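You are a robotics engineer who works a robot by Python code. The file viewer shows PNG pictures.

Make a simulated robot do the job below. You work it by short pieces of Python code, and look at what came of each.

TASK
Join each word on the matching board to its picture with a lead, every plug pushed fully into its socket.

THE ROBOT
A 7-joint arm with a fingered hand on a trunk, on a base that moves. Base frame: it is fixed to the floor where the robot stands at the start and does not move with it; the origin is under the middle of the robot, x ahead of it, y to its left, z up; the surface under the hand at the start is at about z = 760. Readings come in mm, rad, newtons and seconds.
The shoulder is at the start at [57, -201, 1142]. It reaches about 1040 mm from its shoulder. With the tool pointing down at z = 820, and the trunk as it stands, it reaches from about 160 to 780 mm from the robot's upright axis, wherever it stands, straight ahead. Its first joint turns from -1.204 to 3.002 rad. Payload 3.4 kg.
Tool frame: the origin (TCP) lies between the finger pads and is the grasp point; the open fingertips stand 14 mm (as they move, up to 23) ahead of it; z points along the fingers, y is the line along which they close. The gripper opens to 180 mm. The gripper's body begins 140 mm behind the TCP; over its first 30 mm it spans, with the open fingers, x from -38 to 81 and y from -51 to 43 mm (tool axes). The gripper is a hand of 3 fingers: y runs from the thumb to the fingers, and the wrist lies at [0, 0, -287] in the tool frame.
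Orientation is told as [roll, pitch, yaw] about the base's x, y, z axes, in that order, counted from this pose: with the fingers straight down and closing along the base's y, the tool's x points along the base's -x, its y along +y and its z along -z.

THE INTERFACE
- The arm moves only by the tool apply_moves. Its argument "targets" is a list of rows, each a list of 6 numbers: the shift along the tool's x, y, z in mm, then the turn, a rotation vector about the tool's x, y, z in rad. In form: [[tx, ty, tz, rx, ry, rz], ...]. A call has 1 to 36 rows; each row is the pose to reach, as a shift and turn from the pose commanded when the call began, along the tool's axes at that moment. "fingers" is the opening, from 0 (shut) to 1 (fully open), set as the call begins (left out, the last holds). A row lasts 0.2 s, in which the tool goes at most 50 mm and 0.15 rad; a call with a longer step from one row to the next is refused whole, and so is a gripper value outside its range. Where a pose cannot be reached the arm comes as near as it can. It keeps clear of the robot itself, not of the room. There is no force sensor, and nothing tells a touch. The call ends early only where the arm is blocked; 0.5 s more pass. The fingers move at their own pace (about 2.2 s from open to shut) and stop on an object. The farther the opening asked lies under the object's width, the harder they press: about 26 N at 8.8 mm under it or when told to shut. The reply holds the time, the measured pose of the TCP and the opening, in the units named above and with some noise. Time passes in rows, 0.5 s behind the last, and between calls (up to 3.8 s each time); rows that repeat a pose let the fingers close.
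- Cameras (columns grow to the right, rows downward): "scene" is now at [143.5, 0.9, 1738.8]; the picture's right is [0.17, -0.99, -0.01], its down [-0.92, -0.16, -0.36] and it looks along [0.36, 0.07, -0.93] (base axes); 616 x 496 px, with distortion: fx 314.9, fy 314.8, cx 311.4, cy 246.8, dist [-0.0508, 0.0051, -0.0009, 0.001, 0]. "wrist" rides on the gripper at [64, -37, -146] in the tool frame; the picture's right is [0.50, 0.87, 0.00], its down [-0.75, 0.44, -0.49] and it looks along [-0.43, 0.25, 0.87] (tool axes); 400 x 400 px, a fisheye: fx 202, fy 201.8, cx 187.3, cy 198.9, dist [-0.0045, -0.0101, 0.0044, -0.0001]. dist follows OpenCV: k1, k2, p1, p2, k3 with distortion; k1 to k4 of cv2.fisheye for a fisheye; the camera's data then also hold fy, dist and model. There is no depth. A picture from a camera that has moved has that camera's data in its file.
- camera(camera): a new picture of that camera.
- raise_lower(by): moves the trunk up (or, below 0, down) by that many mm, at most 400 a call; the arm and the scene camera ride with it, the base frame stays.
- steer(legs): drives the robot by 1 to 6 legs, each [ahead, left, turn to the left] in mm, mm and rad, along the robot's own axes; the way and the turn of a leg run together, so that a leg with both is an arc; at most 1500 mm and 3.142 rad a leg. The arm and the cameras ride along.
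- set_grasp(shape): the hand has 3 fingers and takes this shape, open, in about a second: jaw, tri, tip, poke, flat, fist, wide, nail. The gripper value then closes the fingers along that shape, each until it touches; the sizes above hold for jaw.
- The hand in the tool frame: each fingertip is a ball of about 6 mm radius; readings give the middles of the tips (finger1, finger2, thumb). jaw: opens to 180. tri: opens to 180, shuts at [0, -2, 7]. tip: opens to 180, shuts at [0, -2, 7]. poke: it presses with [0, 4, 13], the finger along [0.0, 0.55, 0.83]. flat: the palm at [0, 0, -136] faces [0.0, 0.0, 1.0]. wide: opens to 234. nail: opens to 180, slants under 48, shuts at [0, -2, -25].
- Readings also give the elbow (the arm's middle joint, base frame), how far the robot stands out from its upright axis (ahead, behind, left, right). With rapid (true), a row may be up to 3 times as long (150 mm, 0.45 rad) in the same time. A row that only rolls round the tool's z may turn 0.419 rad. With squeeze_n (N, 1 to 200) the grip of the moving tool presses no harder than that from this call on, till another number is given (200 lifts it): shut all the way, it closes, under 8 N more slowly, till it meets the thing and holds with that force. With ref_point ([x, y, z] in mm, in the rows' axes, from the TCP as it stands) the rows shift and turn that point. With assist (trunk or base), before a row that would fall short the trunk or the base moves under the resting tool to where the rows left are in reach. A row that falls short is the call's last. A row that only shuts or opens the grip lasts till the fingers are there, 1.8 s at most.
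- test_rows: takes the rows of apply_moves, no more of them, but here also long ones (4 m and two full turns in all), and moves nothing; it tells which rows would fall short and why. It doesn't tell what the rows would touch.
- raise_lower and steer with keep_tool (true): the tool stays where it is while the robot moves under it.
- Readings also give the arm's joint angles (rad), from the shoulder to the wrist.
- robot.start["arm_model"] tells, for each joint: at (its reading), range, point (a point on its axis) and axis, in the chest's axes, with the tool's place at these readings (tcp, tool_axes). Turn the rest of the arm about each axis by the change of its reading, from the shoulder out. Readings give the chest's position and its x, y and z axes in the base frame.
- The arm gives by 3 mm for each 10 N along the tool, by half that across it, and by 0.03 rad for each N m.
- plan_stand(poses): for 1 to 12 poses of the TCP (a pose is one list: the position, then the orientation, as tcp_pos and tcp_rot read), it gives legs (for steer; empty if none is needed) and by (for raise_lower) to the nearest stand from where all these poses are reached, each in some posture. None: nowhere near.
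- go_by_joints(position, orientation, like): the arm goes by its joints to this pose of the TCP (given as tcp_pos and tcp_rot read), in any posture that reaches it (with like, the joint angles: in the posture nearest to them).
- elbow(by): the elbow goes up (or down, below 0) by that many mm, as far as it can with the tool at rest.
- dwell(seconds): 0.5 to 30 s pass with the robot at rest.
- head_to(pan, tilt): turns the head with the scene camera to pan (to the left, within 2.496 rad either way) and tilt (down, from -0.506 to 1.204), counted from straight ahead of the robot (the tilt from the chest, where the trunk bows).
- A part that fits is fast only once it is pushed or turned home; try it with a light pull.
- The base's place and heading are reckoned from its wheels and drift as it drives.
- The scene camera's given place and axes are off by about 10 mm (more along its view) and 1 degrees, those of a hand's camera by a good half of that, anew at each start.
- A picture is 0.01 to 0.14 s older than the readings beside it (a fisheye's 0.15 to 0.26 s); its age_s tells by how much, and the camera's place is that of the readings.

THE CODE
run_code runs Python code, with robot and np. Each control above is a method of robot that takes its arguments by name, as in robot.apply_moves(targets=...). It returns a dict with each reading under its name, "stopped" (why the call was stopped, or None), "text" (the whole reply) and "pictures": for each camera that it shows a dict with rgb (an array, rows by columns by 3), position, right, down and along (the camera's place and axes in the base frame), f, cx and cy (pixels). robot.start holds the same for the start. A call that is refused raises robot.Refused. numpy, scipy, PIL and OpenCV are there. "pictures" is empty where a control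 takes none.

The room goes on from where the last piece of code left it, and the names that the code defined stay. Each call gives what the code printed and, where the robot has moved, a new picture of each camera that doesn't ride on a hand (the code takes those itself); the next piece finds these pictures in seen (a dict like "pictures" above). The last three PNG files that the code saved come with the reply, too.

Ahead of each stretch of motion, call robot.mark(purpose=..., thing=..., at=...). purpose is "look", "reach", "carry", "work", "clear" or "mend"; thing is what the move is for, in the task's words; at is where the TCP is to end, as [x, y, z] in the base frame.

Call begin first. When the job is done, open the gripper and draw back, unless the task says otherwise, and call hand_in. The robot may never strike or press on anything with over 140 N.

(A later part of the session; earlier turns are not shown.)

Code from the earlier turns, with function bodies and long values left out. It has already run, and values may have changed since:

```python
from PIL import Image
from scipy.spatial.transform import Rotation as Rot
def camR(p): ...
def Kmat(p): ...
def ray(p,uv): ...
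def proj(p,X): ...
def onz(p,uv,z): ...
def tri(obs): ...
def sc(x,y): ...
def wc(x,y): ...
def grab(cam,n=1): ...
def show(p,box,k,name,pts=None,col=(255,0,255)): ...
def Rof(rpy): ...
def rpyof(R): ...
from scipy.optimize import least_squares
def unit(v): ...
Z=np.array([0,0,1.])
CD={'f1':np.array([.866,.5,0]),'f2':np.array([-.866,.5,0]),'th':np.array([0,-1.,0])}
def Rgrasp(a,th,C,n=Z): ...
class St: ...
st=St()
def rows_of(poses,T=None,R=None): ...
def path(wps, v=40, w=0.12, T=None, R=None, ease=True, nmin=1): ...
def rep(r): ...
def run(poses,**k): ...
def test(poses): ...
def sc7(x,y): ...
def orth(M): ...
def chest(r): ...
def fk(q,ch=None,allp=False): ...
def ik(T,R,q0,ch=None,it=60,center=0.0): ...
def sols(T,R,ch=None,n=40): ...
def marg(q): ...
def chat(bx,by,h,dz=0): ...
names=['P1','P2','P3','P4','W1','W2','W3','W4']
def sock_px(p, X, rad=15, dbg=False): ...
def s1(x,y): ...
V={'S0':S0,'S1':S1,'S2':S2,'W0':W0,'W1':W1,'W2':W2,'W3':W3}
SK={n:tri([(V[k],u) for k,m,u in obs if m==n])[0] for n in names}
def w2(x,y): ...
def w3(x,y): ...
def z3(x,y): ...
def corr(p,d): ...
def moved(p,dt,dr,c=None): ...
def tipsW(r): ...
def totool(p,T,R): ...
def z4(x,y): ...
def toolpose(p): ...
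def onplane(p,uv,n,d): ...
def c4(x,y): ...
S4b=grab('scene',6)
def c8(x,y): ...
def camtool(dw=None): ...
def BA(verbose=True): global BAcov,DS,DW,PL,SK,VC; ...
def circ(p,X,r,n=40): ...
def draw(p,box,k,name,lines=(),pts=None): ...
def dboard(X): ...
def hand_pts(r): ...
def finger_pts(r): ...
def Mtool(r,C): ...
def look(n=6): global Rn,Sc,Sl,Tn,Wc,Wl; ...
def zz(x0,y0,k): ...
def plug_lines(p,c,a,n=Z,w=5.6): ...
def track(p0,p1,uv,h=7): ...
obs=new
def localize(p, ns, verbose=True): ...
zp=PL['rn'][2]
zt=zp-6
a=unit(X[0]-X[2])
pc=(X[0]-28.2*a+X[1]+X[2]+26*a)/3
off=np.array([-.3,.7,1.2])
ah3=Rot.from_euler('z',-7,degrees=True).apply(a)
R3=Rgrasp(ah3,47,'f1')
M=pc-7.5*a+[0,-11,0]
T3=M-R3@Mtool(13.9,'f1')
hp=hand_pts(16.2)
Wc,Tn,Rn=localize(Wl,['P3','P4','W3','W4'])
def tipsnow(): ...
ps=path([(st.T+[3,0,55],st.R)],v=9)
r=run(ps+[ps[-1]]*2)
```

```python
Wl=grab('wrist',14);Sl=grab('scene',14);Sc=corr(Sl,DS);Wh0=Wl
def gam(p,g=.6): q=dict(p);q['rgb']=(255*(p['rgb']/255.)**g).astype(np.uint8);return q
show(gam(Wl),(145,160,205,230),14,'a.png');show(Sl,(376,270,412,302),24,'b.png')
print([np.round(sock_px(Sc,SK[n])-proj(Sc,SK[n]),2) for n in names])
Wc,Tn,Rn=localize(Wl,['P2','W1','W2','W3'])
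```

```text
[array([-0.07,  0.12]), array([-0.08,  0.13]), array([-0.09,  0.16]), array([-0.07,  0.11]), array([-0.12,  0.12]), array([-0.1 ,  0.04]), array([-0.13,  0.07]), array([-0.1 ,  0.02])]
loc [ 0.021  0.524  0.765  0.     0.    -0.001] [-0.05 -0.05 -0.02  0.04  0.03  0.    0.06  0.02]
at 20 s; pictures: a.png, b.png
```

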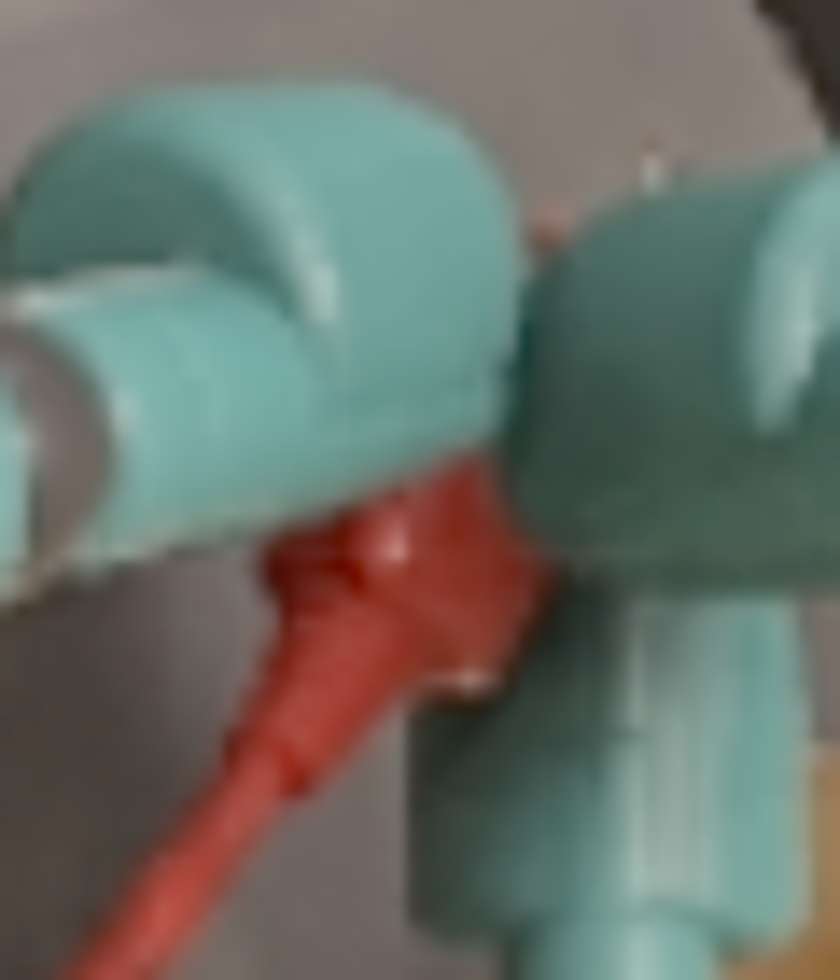

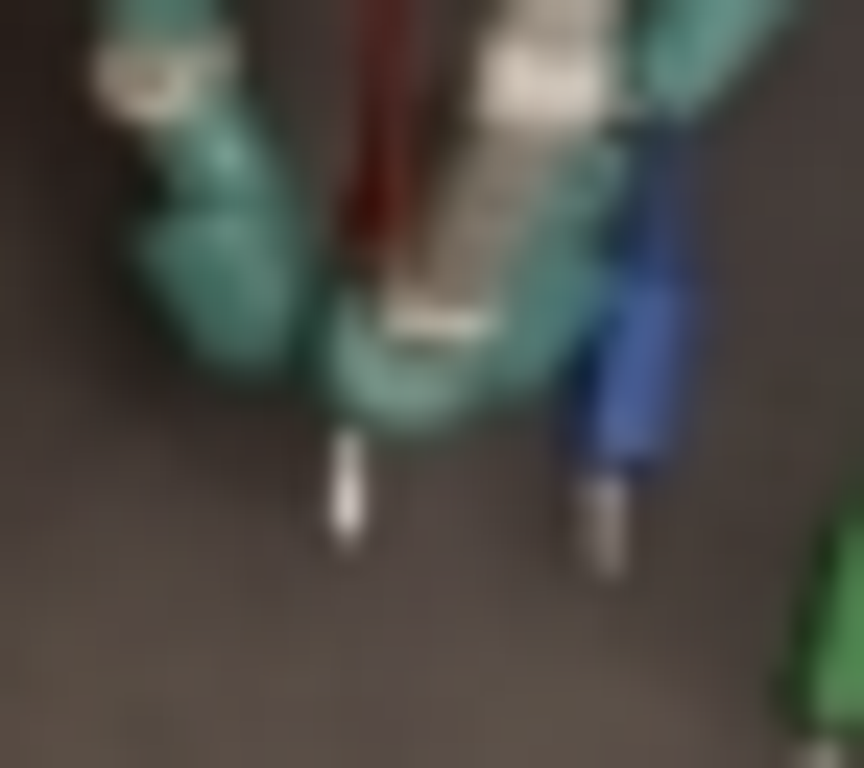

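```python
LT,LR,LB=28.3,-14.5,-26.0
def fit_plug(wobs,sobs,tips,C,a0,c0,sl=.7,verbose=True,extra=None):
    # wobs/sobs: list of (distance along the plug, pixel, sigma); tool frame
    ct=camtool();sc_=totool(Sc,Tn,Rn);tips=np.array(tips);i=['f1','f2','th'].index(C)
    A,B=[tips[j] for j in range(3) if j!=i];Mid=(A+B)/2;l=unit(A-B)
    def un(x): return x[:3],unit(x[3:6])
    def f(x):
        c,a=un(x);e=[[(np.linalg.norm(x[3:6])-1)*100]]
        e+=[(proj(ct,c+d*a)-u)/g for d,u,g in wobs];e+=[(proj(sc_,c+d*a)-u)/g for d,u,g in sobs]
        P=c+((Mid-c)@a)*a
        e+=[[(P-Mid)@l/sl,(a@l)/.15]]
        if extra: e.append(extra(c,a))
        return np.concatenate(e)
    o=least_squares(f,np.r_[c0,a0]);c,a=un(o.x);cov=np.linalg.inv(o.jac.T@o.jac);J=np.c_[np.eye(3),LT*np.eye(3)]
    n=np.cross(a,l);n*=np.sign(n@CD[C])
    if verbose:
        print('c',c,'a',a,'theta',np.degrees(np.arccos(a[2])).round(1),'skew',np.degrees(a@l).round(1),'tip',c+LT*a,'sd',np.sqrt(np.diag(J@cov@J.T)),'res',o.fun.round(1))
        print('pinch along,up',((Mid-c)@a).round(1),((Mid-c)@n).round(1),'C along,up',((tips[i]-c)@a).round(1),((tips[i]-c)@n).round(1),'AB',np.linalg.norm(A-B).round(1))
    return c,a,unit(n)
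h14=zz(145,160,14);s24=zz(376,270,24)
a0=st.R.T@a
pc_t,pa_t,pn_t=fit_plug([(LT,h14(668,158),1),(LB,h14(268,762),.4),(LR,h14(372,618),.7)],[(LT,s24(346,553),.4)],r['fingertips'],'f1',a0,np.array([0,0,12.]))
print(Rn@pa_t)
draw(gam(Wl),(145,160,205,230),14,'a.png',plug_lines(camtool(),pc_t,pa_t,pn_t))
draw(Sl,(376,270,412,302),24,'b.png',plug_lines(totool(Sc,Tn,Rn),pc_t,pa_t,pn_t)+plug_lines(Sc,PL['bn'],PL['bt']-PL['bn']))
```

```text
c [-7.866 -4.394 11.948] a [0.471 0.204 0.858] theta 30.9 skew 1.6 tip [ 5.45   1.379 36.243] sd [0.971 0.733 1.206] res [ 0.   0.2 -0.4  0.2  0.3 -0.5 -0.4 -0.8 -0.1 -0.4  0.2]
pinch along,up -3.7 6.4 C along,up -4.1 12.4 AB 19.6
[-0.958 -0.053 -0.282]
at 20 s; pictures: a.png, b.png
```

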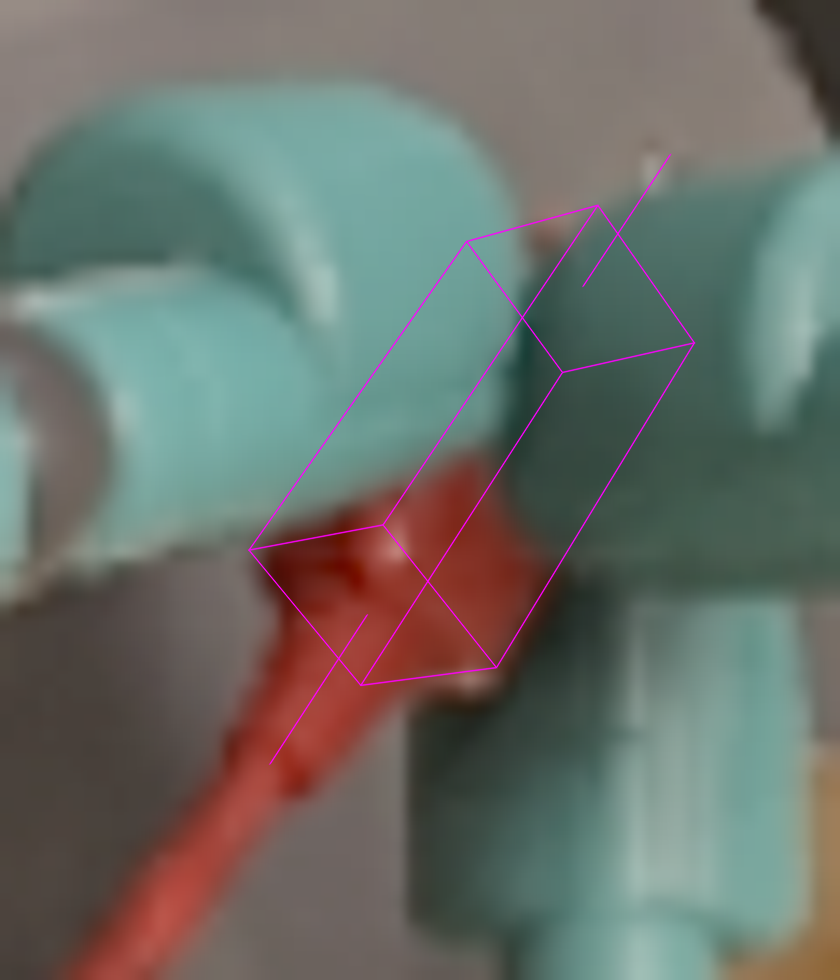

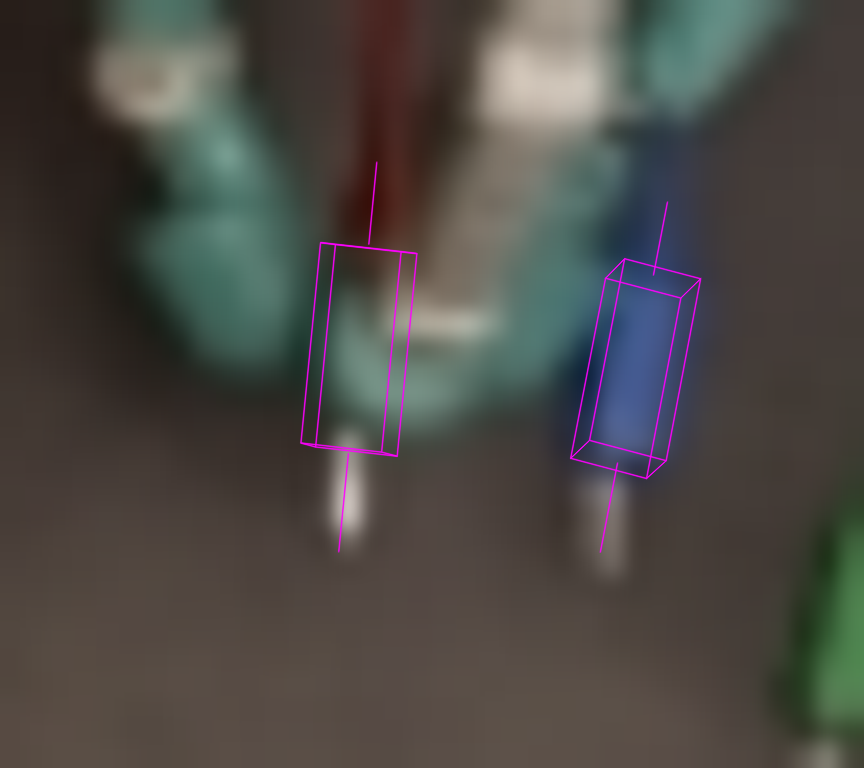

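```python
def Rplug(a,n,at=None,nt=None):
    at=pa_t if at is None else at;nt=pn_t if nt is None else nt
    a=unit(a);n=unit(n-a*(a@np.array(n,float)));nt=unit(nt-at*(at@nt))
    return np.array([a,n,np.cross(a,n)]).T@np.array([at,nt,np.cross(at,nt)])
def az(d): return np.array([np.cos(np.radians(d)),np.sin(np.radians(d)),0])
def tip_pose(X,R): return np.array(X,float)-R@(pc_t+LT*pa_t),R
Rv=Rplug(-Z,az(185))
Rh=Rplug(unit([-.6,0,-.8]),Z)
ps=path([tip_pose([425,70,850],Rh),tip_pose([520,240,850],Rv)],v=30,w=.1)
print(len(ps));test(ps+[tip_pose([411,341,805],Rv)])
robot.mark(purpose='carry',thing='red lead, first plug to the word box',at=tip_pose(SK['W1'],Rv)[0].tolist())
r=run(ps+[ps[-1]]*2)
look(8)
show(gam(Wl),(145,160,205,230),14,'a.png');show(Sl,(250,150,430,310),6,'c.png');show(Wl,(0,0,400,400),2,'b.png')
```

```text
14
every row is in reach
fingertips at the last pose, as now bent (base frame): [[398.0, 340.0, 837.0], [404.0, 350.0, 837.0], [405.0, 331.0, 837.0]]
t 24.1 stopped None tcp [505.2 241.3 885.7] err(base) [-1.036  2.868  1.741] rot err [ 0.004 -0.002  0.002] grip 15.6
  tips [[0.8, 1.4, 2.5], [-8.2, 6.0, 6.7], [-0.5, -10.9, 4.8]] q [1.679, 0.283, -1.906, 1.943, -2.185, 1.248, 2.819] elbow [404.8, -104.5, 1280.4]
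cam-tool [506.447 241.218 883.724] [ 0.211  2.786 -0.235] [ 0.004 -0.001  0.001]
at 24 s; pictures: scene, a.png, c.png, b.png
```

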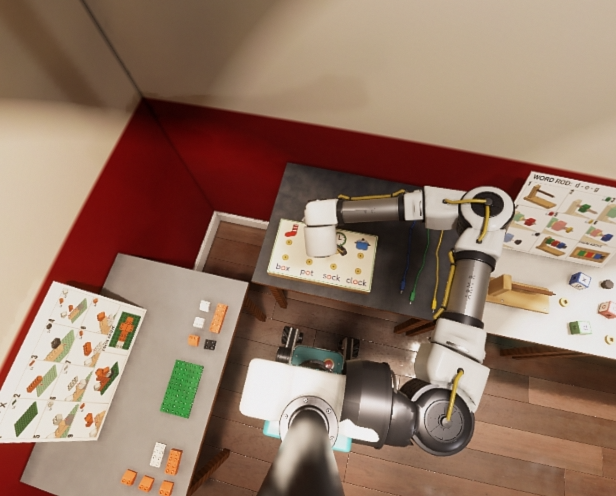

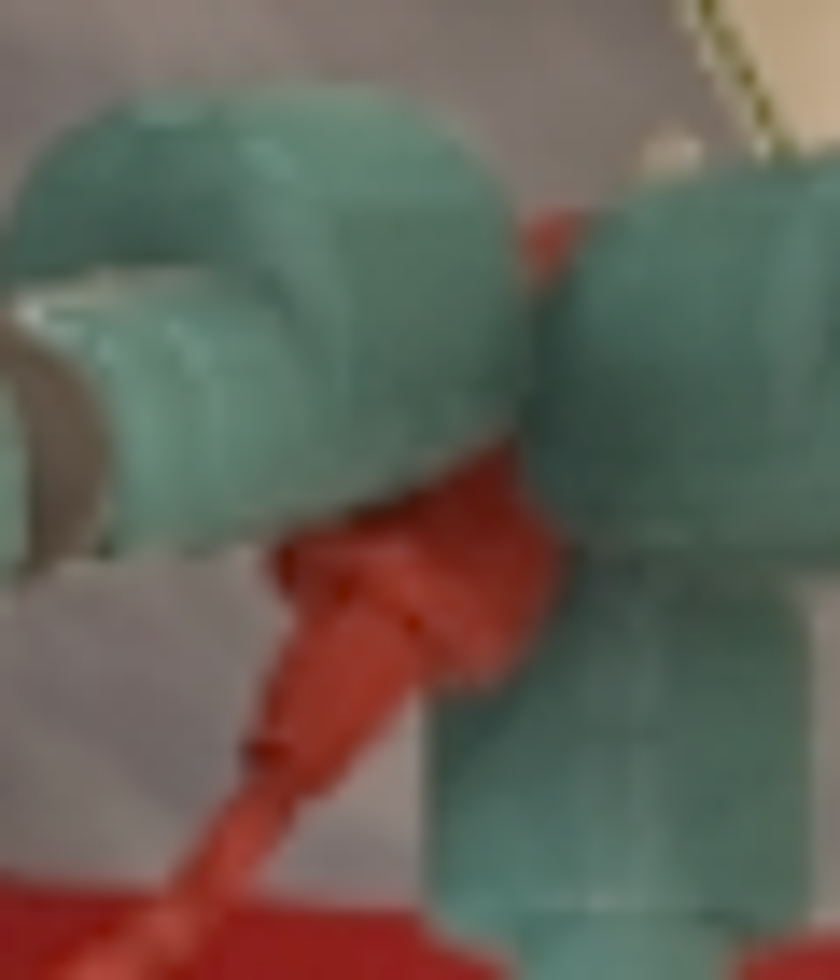

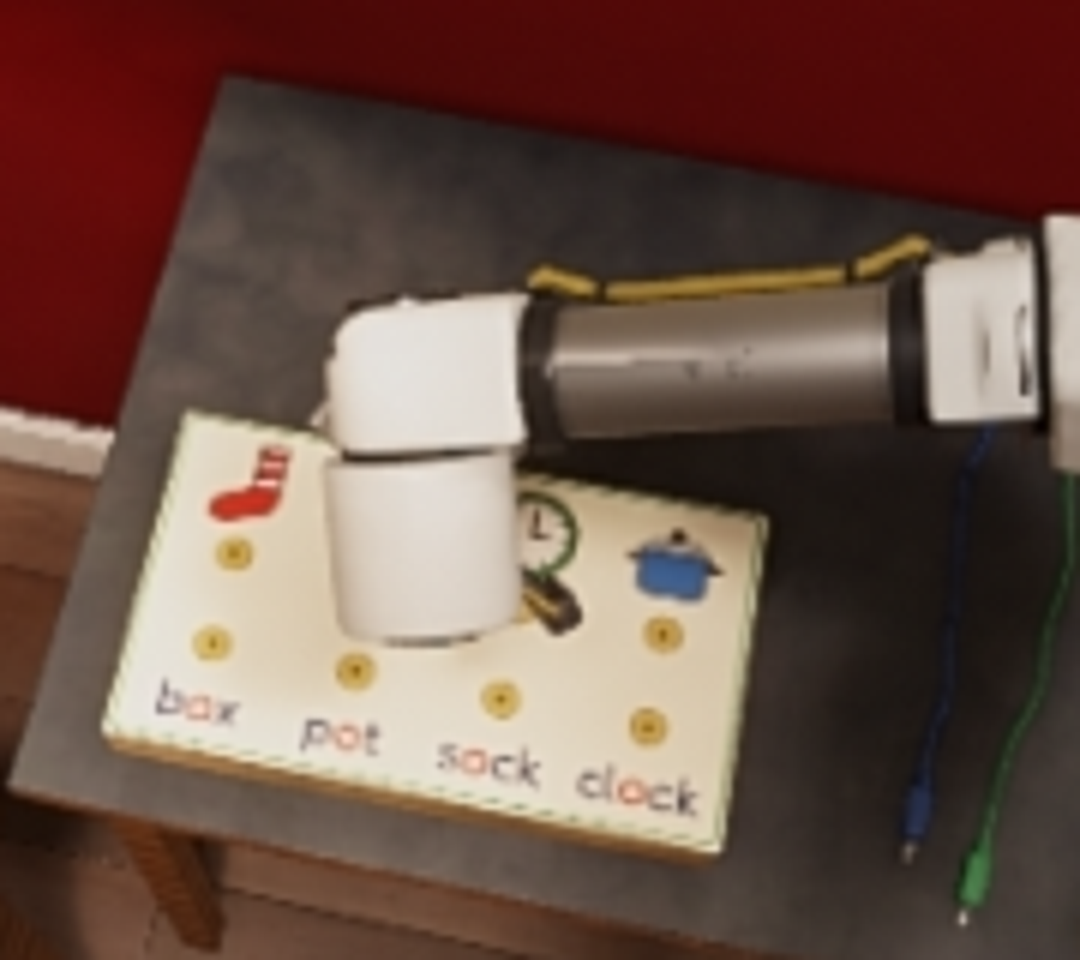

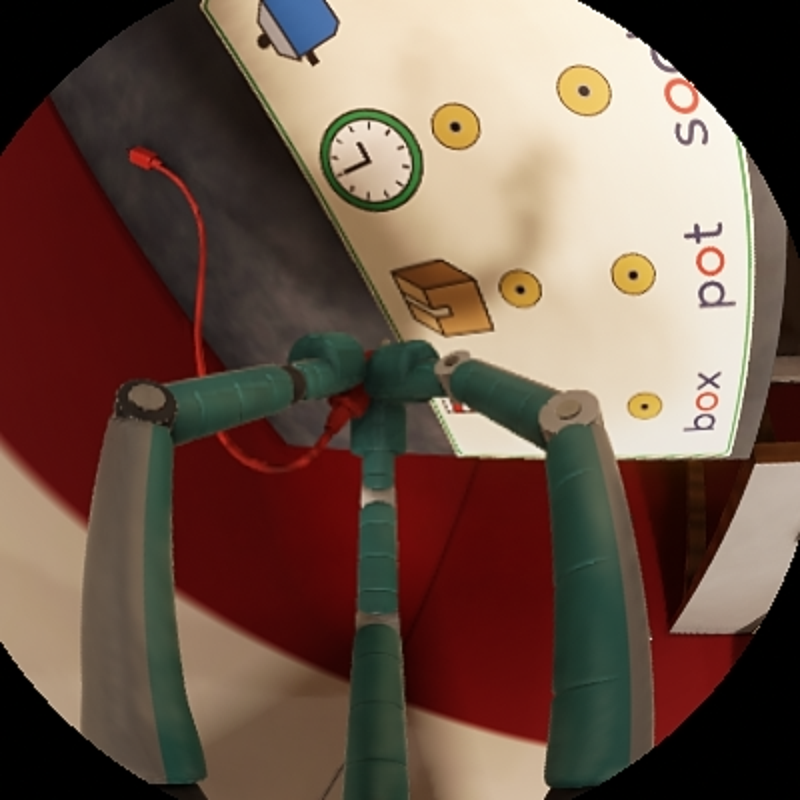

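```python
Wc,Tn,Rn=localize(Wl,['P2','P3','W1','W2','W3'])
print(Tn-st.T)
X=onz(Wc,[wc(130,152),wc(143,158),wc(163,169),wc(190,196)],zp);print(X)
show(gam(Wl),(45,55,125,135),10,'a.png')
```

```text
loc [-0.857 -1.943  0.291  0.     0.    -0.   ] [ 0.09  0.17  0.1  -0.03 -0.11  0.01 -0.04 -0.04 -0.05 -0.14]
[-0.647  0.843  0.055]
[[721.625  43.02  768.155]
 [710.05   58.609 768.155]
 [694.81   81.65  768.155]
 [684.644 117.255 768.155]]
at 24 s; pictures: a.png
```

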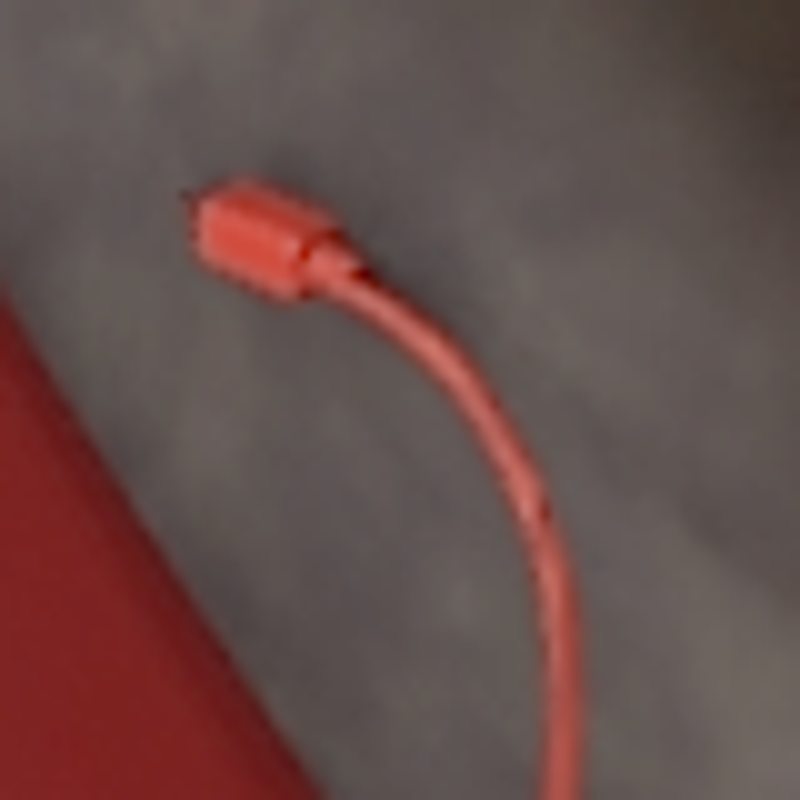

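```python
def clear_pick(pc,a,th,C,r=18,ps=0):
    R=Rgrasp(Rot.from_euler('z',ps,degrees=True).apply(a),th,C);M=np.r_[pc[:2],zt+6]-7.5*unit(a);T=M-R@Mtool(13.9,C)
    return round(float(min((dboard(T+P@R.T)-rad).min() for P,rad in hand_pts(r).values())),1)
for pc_,a_ in[([616,147],[.727,-.686,0]),([626,156],[.76,-.65,0]),([635,165],[.79,-.62,0]),([645,175],[.81,-.58,0])]:
    print(pc_,[clear_pick(np.array(pc_,float),unit(a_),th,'th') for th in(42,47,52,56)])
```

```text
[616, 147] [-14.7, -12.5, -9.1, -5.8]
[626, 156] [-11.5, -8.0, -4.4, -0.3]
[635, 165] [-8.2, -4.1, 1.3, 5.8]
[645, 175] [-5.0, 1.7, 7.7, 12.6]
at 24 s; pictures: none, as the robot has not moved
```

```python
tgt=SK['W1']+[0,0,20]
ps=path([tip_pose([575,330,842],Rv),tip_pose([580,400,838],Rv),tip_pose([500,395,836],Rv),tip_pose([425,349,830],Rv),tip_pose(tgt,Rv)],v=30,w=.1)
print(len(ps));t=test(ps)
if 'every row' in t['text']:
    r=run(ps+[ps[-1]]*4)
    look(10)
    show(gam(Wl),(145,140,215,230),11,'a.png');show(Sl,(250,150,430,310),6,'c.png');show(Wl,(0,0,400,400),3,'b.png')
```

```text
14
every row is in reach
fingertips at the last pose, as now bent (base frame): [[398.0, 340.0, 851.0], [403.0, 349.0, 852.0], [406.0, 331.0, 852.0]]
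t 28.4 stopped None tcp [399.  339.  856.1] err(base) [ 1.289 -0.36   1.879] rot err [0.004 0.001 0.003] grip 15.3
  tips [[1.3, 1.4, 3.8], [-8.2, 6.0, 6.7], [-0.5, -10.9, 4.8]] q [1.374, 0.014, -1.738, 1.936, -2.372, 1.606, 2.941] elbow [400.3, -1.7, 1172.1]
cam-tool [398.156 339.836 854.718] [0.445 0.476 0.497] [ 0.001 -0.     0.001]
at 28 s; pictures: scene, a.png, c.png, b.png
```

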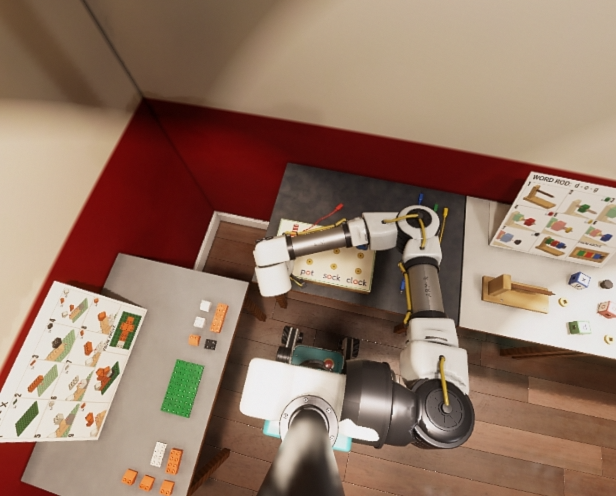

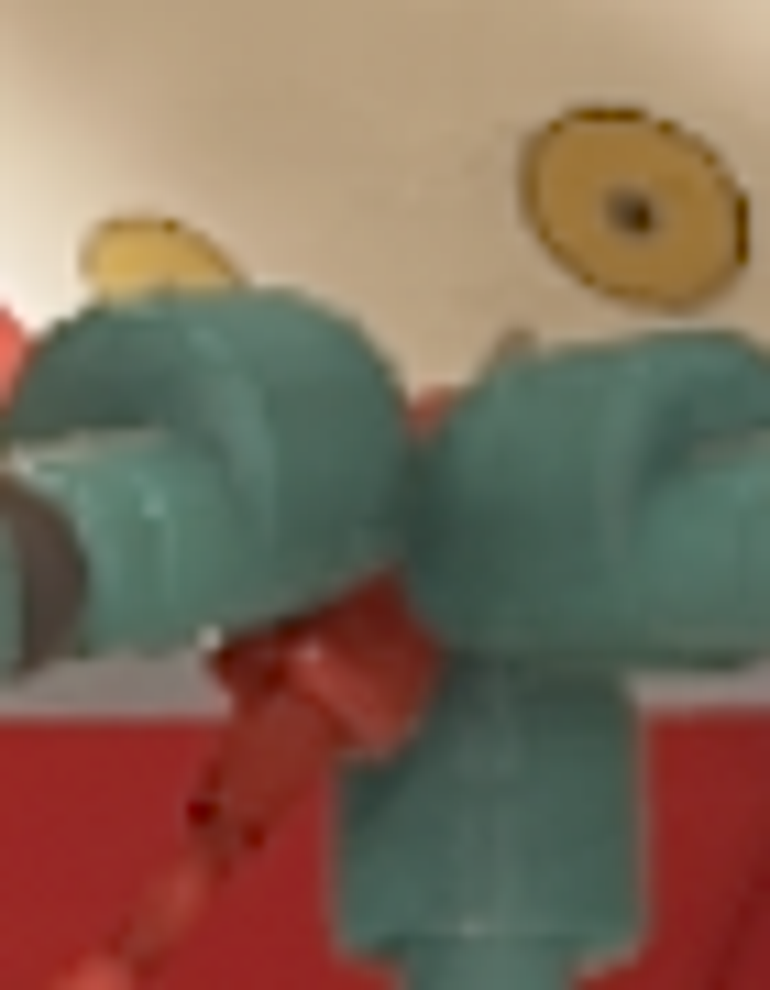

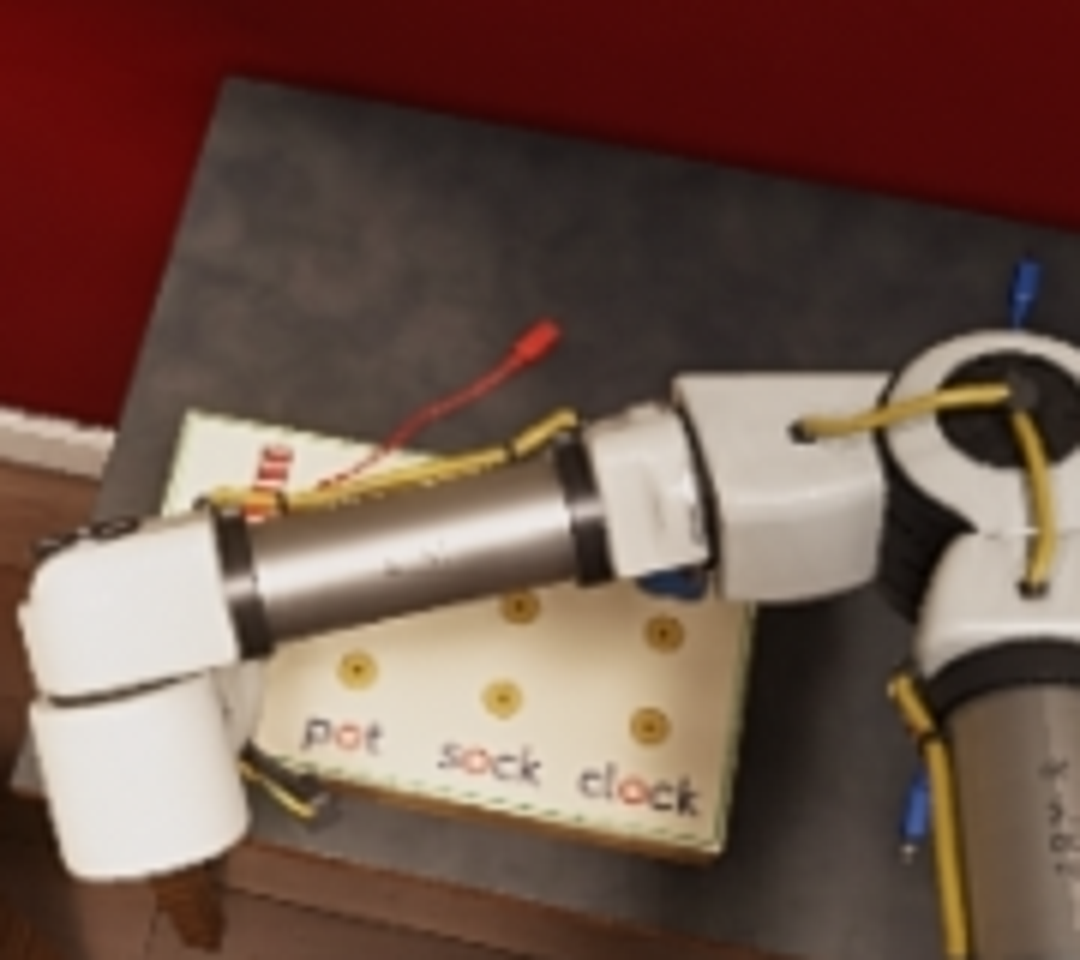

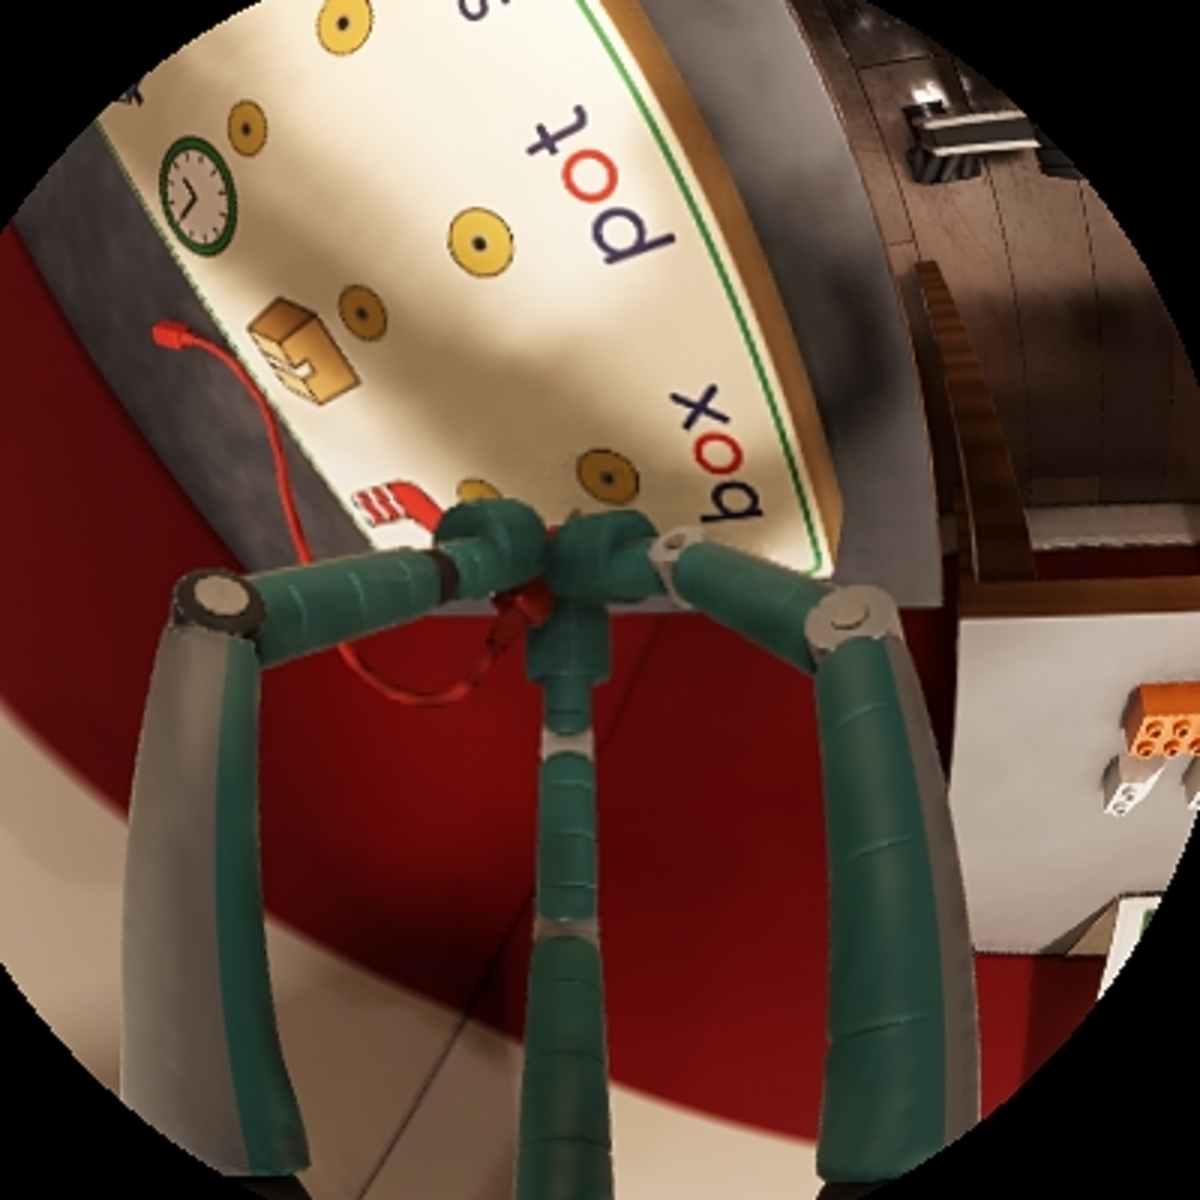

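```python
V['W6']=Wl;tiles=[]
for n in ['P2','P3','W1','W2','W3']:
    u,im,rr=sock_px(Wc,SK[n],dbg=True);obs.append(('W6',n,u));tiles.append(im);print(n,u-proj(Wc,SK[n]),rr)
Image.fromarray(np.hstack(tiles).clip(0,255).astype(np.uint8)).resize((61*5*4,244),Image.BICUBIC).save('b.png')
BA()
Wc,Tn,Rn=localize(Wl,['P2','P3','W1','W2','W3']);print(Tn-st.T)
h11=zz(145,140,11)
show(gam(Wl),(175,145,220,185),20,'a.png',proj(Wc,SK['W1']))
```

```text
P2 [0.949 0.938] 11.013258
P3 [0.628 0.784] 11.006208
W1 [1.219 1.197] 11.02474
W2 [1.214 1.325] 10.929905
W3 [1.029 1.12 ] 10.743509
rms 0.7622168474270538 DW [ 0.179 -4.328  8.446 -0.009 -0.006  0.   ] [0.343 0.367 0.55  0.001 0.001 0.001] 
DS [11.162 -9.328 17.339 -0.007 -0.017 -0.007] [2.557 3.432 1.421 0.003 0.002 0.002] drift [ 0.66  -0.327  0.001] z [799.728 767.714] [0.54  0.629 0.568 0.662]
P1 [469.3 340.8 799.7]; P2 [467.3 255.  799.7]; P3 [465.  169.2 799.7]; P4 [462.8  83.7 799.7]; W1 [411.4 342.3 799.7]; W2 [409.2 256.6 799.7]; W3 [407.  170.8 799.7]; W4 [404.7  85.1 799.7]; bf [ 754.4 -121.5  767.7]; bn [389.9 -78.6 767.7]; bt [361.  -75.7 767.7]; gb [ 381.  -118.7  767.7]; gf [ 718.7 -180.3  767.7]; gn [ 356.2 -114.2  767.7]; gt [ 328.8 -109.1  767.7]; rf [727.9  24.9 767.7]; rn [361.9  -4.6 767.7]; rt [333.9  -7.5 767.7]; yf [ 708.2 -218.3  767.7]; yn [ 340.7 -189.3  767.7]; yt [ 312.  -187.9  767.7]; 
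S0 0.19 [ 0.   0.  -0.1] S1 0.21 [-0.  0.  0.] S2 0.05 [ 0.  -0.   0.1] W0 0.58 [-0.  -0.   0.2] W1 0.4 [ 0.2 -1.8  0.1] W2 0.24 [-0.3  0.3  0. ] W3 0.31 [ 0.1  0.  -0.5] W4 0.25 [ 0.4  0.4 -0.6] S4 0.07 [ 0. -0.  0.] W5 0.18 [-0.6  0.4  1.4] S5 0.05 [ 0. -0.  0.] W6 0.08 [ 0.1 -0.3 -0.1] [array([ 0.3, -0.1]), array([0.1, 0.4]), array([0., 0.]), array([ 0.9, -1.5])]
loc [ 0.128 -0.384 -0.048  0.001  0.    -0.001] [-0.    0.06  0.08  0.03 -0.06 -0.01  0.01 -0.   -0.02 -0.09]
[0.572 0.092 0.449]
at 28 s; pictures: b.png, a.png
```

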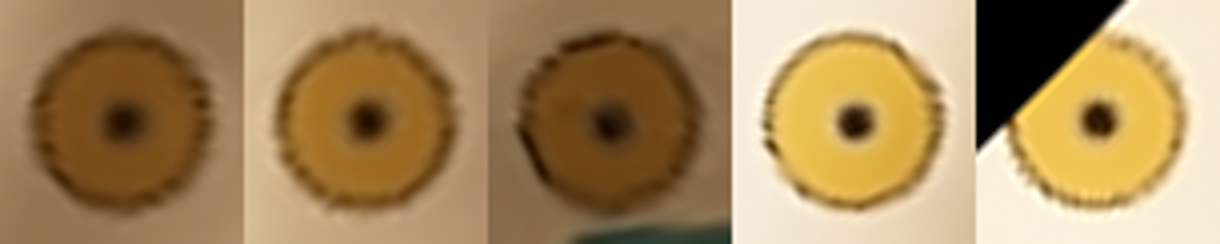

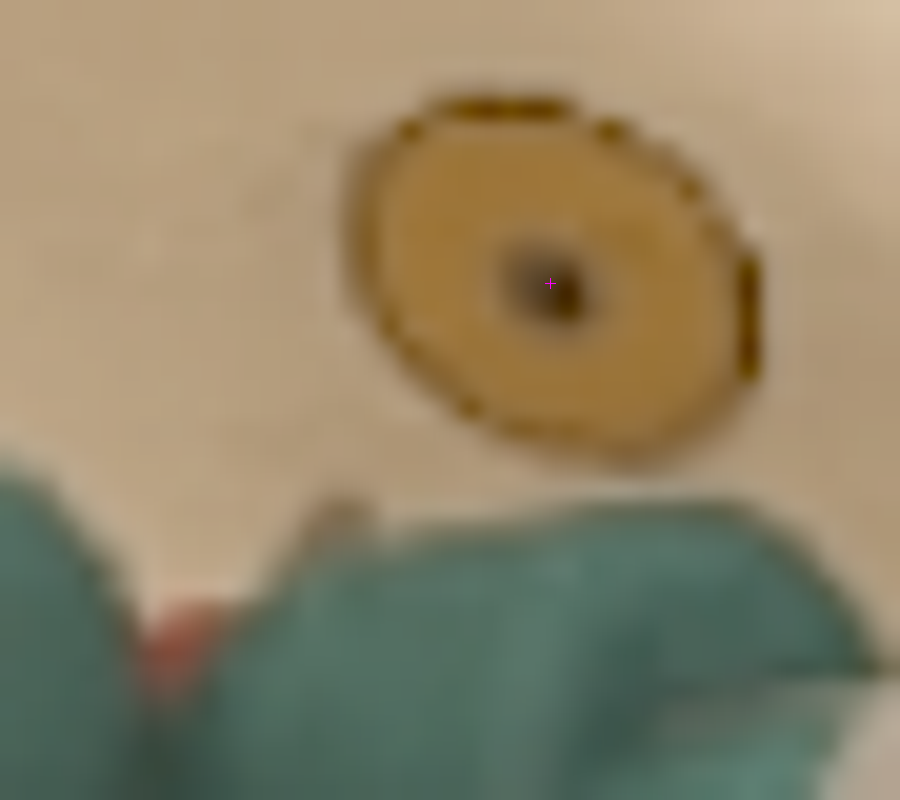

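```python
h20=zz(175,145,20)
Tn6,Rn6=Tn,Rn
# earlier scene sighting of the pin, in the tool frame
p_,Th,Rh_=None,*toolpose(Wh0)
Sh0=dict(Sc); 
def sview(p,T,R): return totool(corr(p,DS),T,R)
def fit_plug(wobs,sobs,tips,C,a0,c0,sl=.6,verbose=True,extra=None):
    ct=camtool();tips=np.array(tips);i=['f1','f2','th'].index(C)
    A,B=[tips[j] for j in range(3) if j!=i];Mid=(A+B)/2;l=unit(A-B)
    def un(x): return x[:3],unit(x[3:6])
    def nn(a): n=np.cross(a,l);return unit(n*np.sign(n@CD[C]))
    def f(x):
        c,a=un(x);e=[[(np.linalg.norm(x[3:6])-1)*100]]
        e+=[(proj(ct,c+d*a)-u)/g for d,u,g in wobs];e+=[(proj(p,c+d*a)-u)/g for p,d,u,g in sobs]
        P=c+((Mid-c)@a)*a
        e+=[[(P-Mid)@l/sl,(a@l)/.1]]
        if extra: e.append(extra(c,a,nn(a),Mid))
        return np.concatenate(e)
    o=least_squares(f,np.r_[c0,a0]);c,a=un(o.x);cov=np.linalg.inv(o.jac.T@o.jac);J=np.c_[np.eye(3),LT*np.eye(3)];n=nn(a)
    if verbose:
        print('c',c,'a',a,'theta',np.degrees(np.arccos(a[2])).round(1),'skew',np.degrees(a@l).round(1),'tip',c+LT*a,'sd',np.sqrt(np.diag(J@cov@J.T)),'res',o.fun.round(1))
        print('pinch along,up',((Mid-c)@a).round(1),((Mid-c)@n).round(1),'C along,up',((tips[i]-c)@a).round(1),((tips[i]-c)@n).round(1),'AB',np.linalg.norm(A-B).round(1))
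    return c,a,n
LT=28.1;LC=26.2
sv=sview(S4b,Th+[0,.5,.7],Rh_)
print(pc_t+LT*pa_t)
pc_t,pa_t,pn_t=fit_plug([(LC,h20(333,535),.4),(LB,h11(228,822),.5),(LR,h11(305,712),.8)],[(sv,LT,s24(346,553),.5)],r['fingertips'],'f1',pa_t,pc_t,extra=lambda c,a,n,M:[((M-c)@n-4.5)/1.5])
tip=Tn+Rn@(pc_t+LT*pa_t);print('tip',tip,tip-SK['W1'],'axis',Rn@pa_t,'ray',ray(Wc,h20(333,535)))
draw(gam(Wl),(145,140,215,230),11,'a.png',plug_lines(camtool(),pc_t,pa_t,pn_t))
```

```text
[ 5.356  1.338 36.071]
c [-7.131 -4.223 11.212] a [0.462 0.173 0.87 ] theta 29.6 skew 3.1 tip [ 5.849  0.649 35.654] sd [0.524 0.383 0.93 ] res [-0.   0.2  0.1  0.3  0.4 -0.4 -0.9  0.2 -0.5 -0.1  0.5  0.7]
pinch along,up -3.2 5.5 C along,up -1.6 12.4 AB 18.7
tip [411.838 340.211 821.181] [ 0.483 -2.135 21.453] axis [ 0.027 -0.018 -0.999] ray [ 0.593  0.425 -0.684]
at 28 s; pictures: a.png
```

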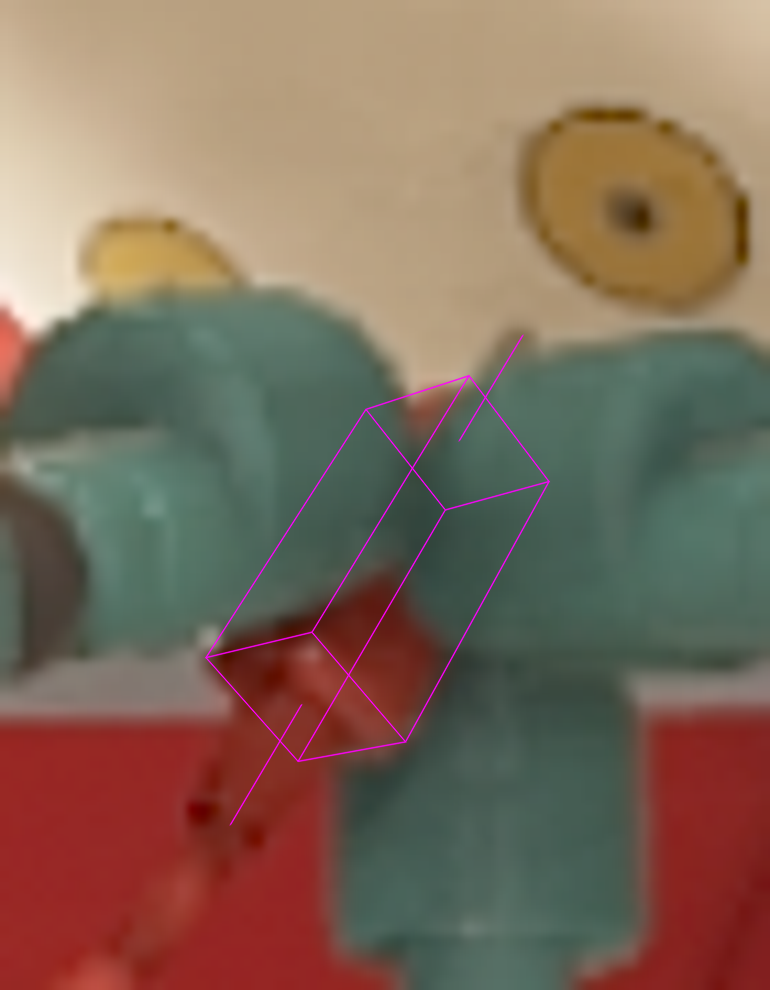

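```python
def cmd_for(Ttrue,Rtrue):
    # command that should give this true pose, from the last measured offset
    return Ttrue-(Tn-st.T),(st.R@Rn.T)@Rtrue
nw=Rn@pn_t
Rv=Rplug(-Z,nw)
robot.mark(purpose='work',thing='red lead, first plug into the socket of box',at=tip_pose(SK['W1']-[0,0,13],Rv)[0].tolist())
ps=path([cmd_for(*tip_pose(SK['W1']+[0,0,3],Rv))],v=6)
r=run(ps+[ps[-1]]*3)
look(10);Wc,Tn,Rn=localize(Wl,['P2','P3','W2'])
tip=Tn+Rn@(pc_t+LT*pa_t);print(Tn-st.T,'tip',tip-SK['W1'],'axis',Rn@pa_t)
def ring(p,X,r): t=np.linspace(0,2*np.pi,50);return proj(p,X+r*np.c_[np.cos(t),np.sin(t),0*t])
draw(gam(Wl),(170,150,215,190),20,'a.png',[ring(Wc,SK['W1'],11),ring(Wc,SK['W1'],2.2),circ(camtool(),pc_t+LC*pa_t,1.9)]);show(gam(Wl),(170,150,215,190),20,'b.png')
```

```text
t 30.6 stopped None tcp [398.7 340.4 835.5] err(base) [ 0.556 -0.483 -0.605] rot err [-0.    -0.002  0.001] grip 15.4
  tips [[0.5, -0.2, 4.1], [-8.2, 6.0, 6.7], [-0.5, -10.9, 4.8]] q [1.342, 0.03, -1.751, 1.911, -2.389, 1.56, 2.929] elbow [402.7, -7.9, 1161.2]
cam-tool [398.497 340.325 836.897] [ 0.353 -0.558  0.792] [ 0.001 -0.002 -0.002]
loc [ 0.394  0.498 -1.105  0.     0.     0.002] [ 0.02 -0.01  0.02  0.08 -0.01 -0.05]
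[ 0.747 -0.06  -0.313] tip [ 0.251 -0.208  2.264] axis [ 0.002 -0.001 -1.   ]
at 31 s; pictures: scene, a.png, b.png
```

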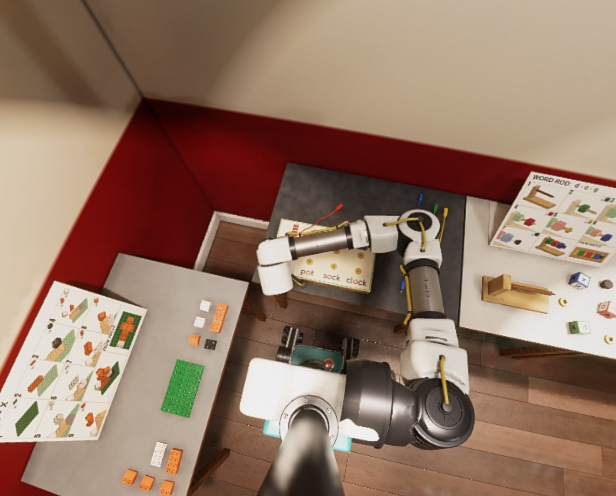

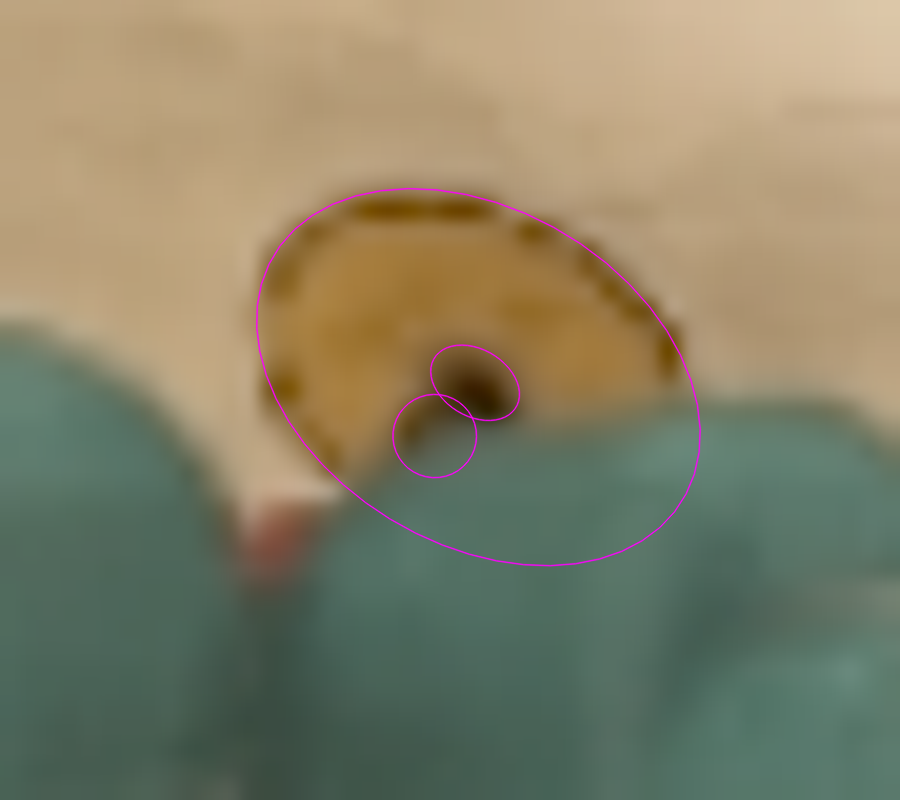

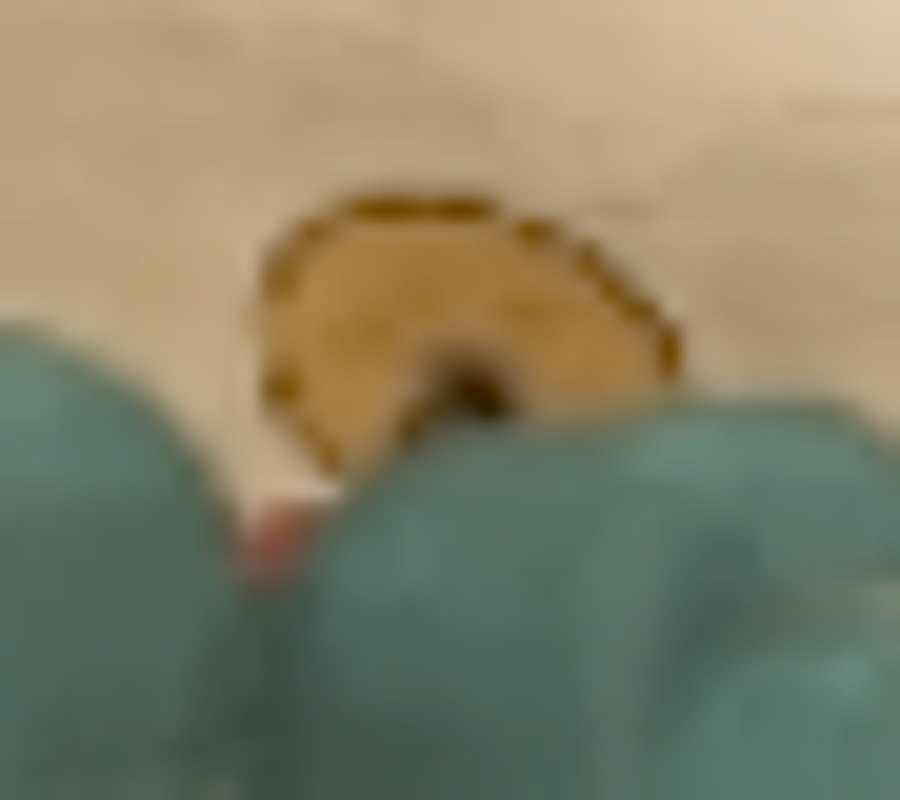

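```python
Wref=Wl
def status(n,ns,box=(145,140,215,230),k=11):
    global Wc,Tn,Rn
    look(8);Wc,Tn,Rn=localize(Wl,ns)
    tip=Tn+Rn@(pc_t+LT*pa_t);print('off',Tn-st.T,'tip (if not slipped)',tip-SK[n],'axis',Rn@pa_t)
    L=plug_lines(camtool(),pc_t,pa_t,pn_t)
    Image.fromarray(np.hstack([draw(gam(Wref),box,k,None,L),draw(gam(Wl),box,k,None,L+[ring(Wc,SK[n],11)])])).save('a.png')
ps=path([(st.T+[-.2,.2,-7],st.R)],v=2)
r=run(ps+[ps[-1]]*3)
status('W1',['P2','P3','W2'])
```

```text
t 32.8 stopped None tcp [397.9 342.4 829.7] err(base) [-0.044  1.317  0.595] rot err [-0.    -0.002 -0.002] grip 15.8
  tips [[0.8, -0.5, 2.5], [-8.2, 6.0, 6.7], [-0.5, -10.9, 4.8]] q [1.332, 0.026, -1.759, 1.904, -2.403, 1.557, 2.932] elbow [400.5, -7.8, 1155.5]
cam-tool [397.096 341.998 829.092] [-0.848  0.915 -0.013] [-0.002 -0.004 -0.002]
loc [ 0.718 -0.113  0.007  0.001 -0.     0.001] [-0.02  0.06  0.06 -0.   -0.03 -0.04]
off [-0.131  0.802 -0.006] tip (if not slipped) [-0.769  0.797 -4.409] axis [ 0.004 -0.003 -1.   ]
at 33 s; pictures: scene, a.png
```

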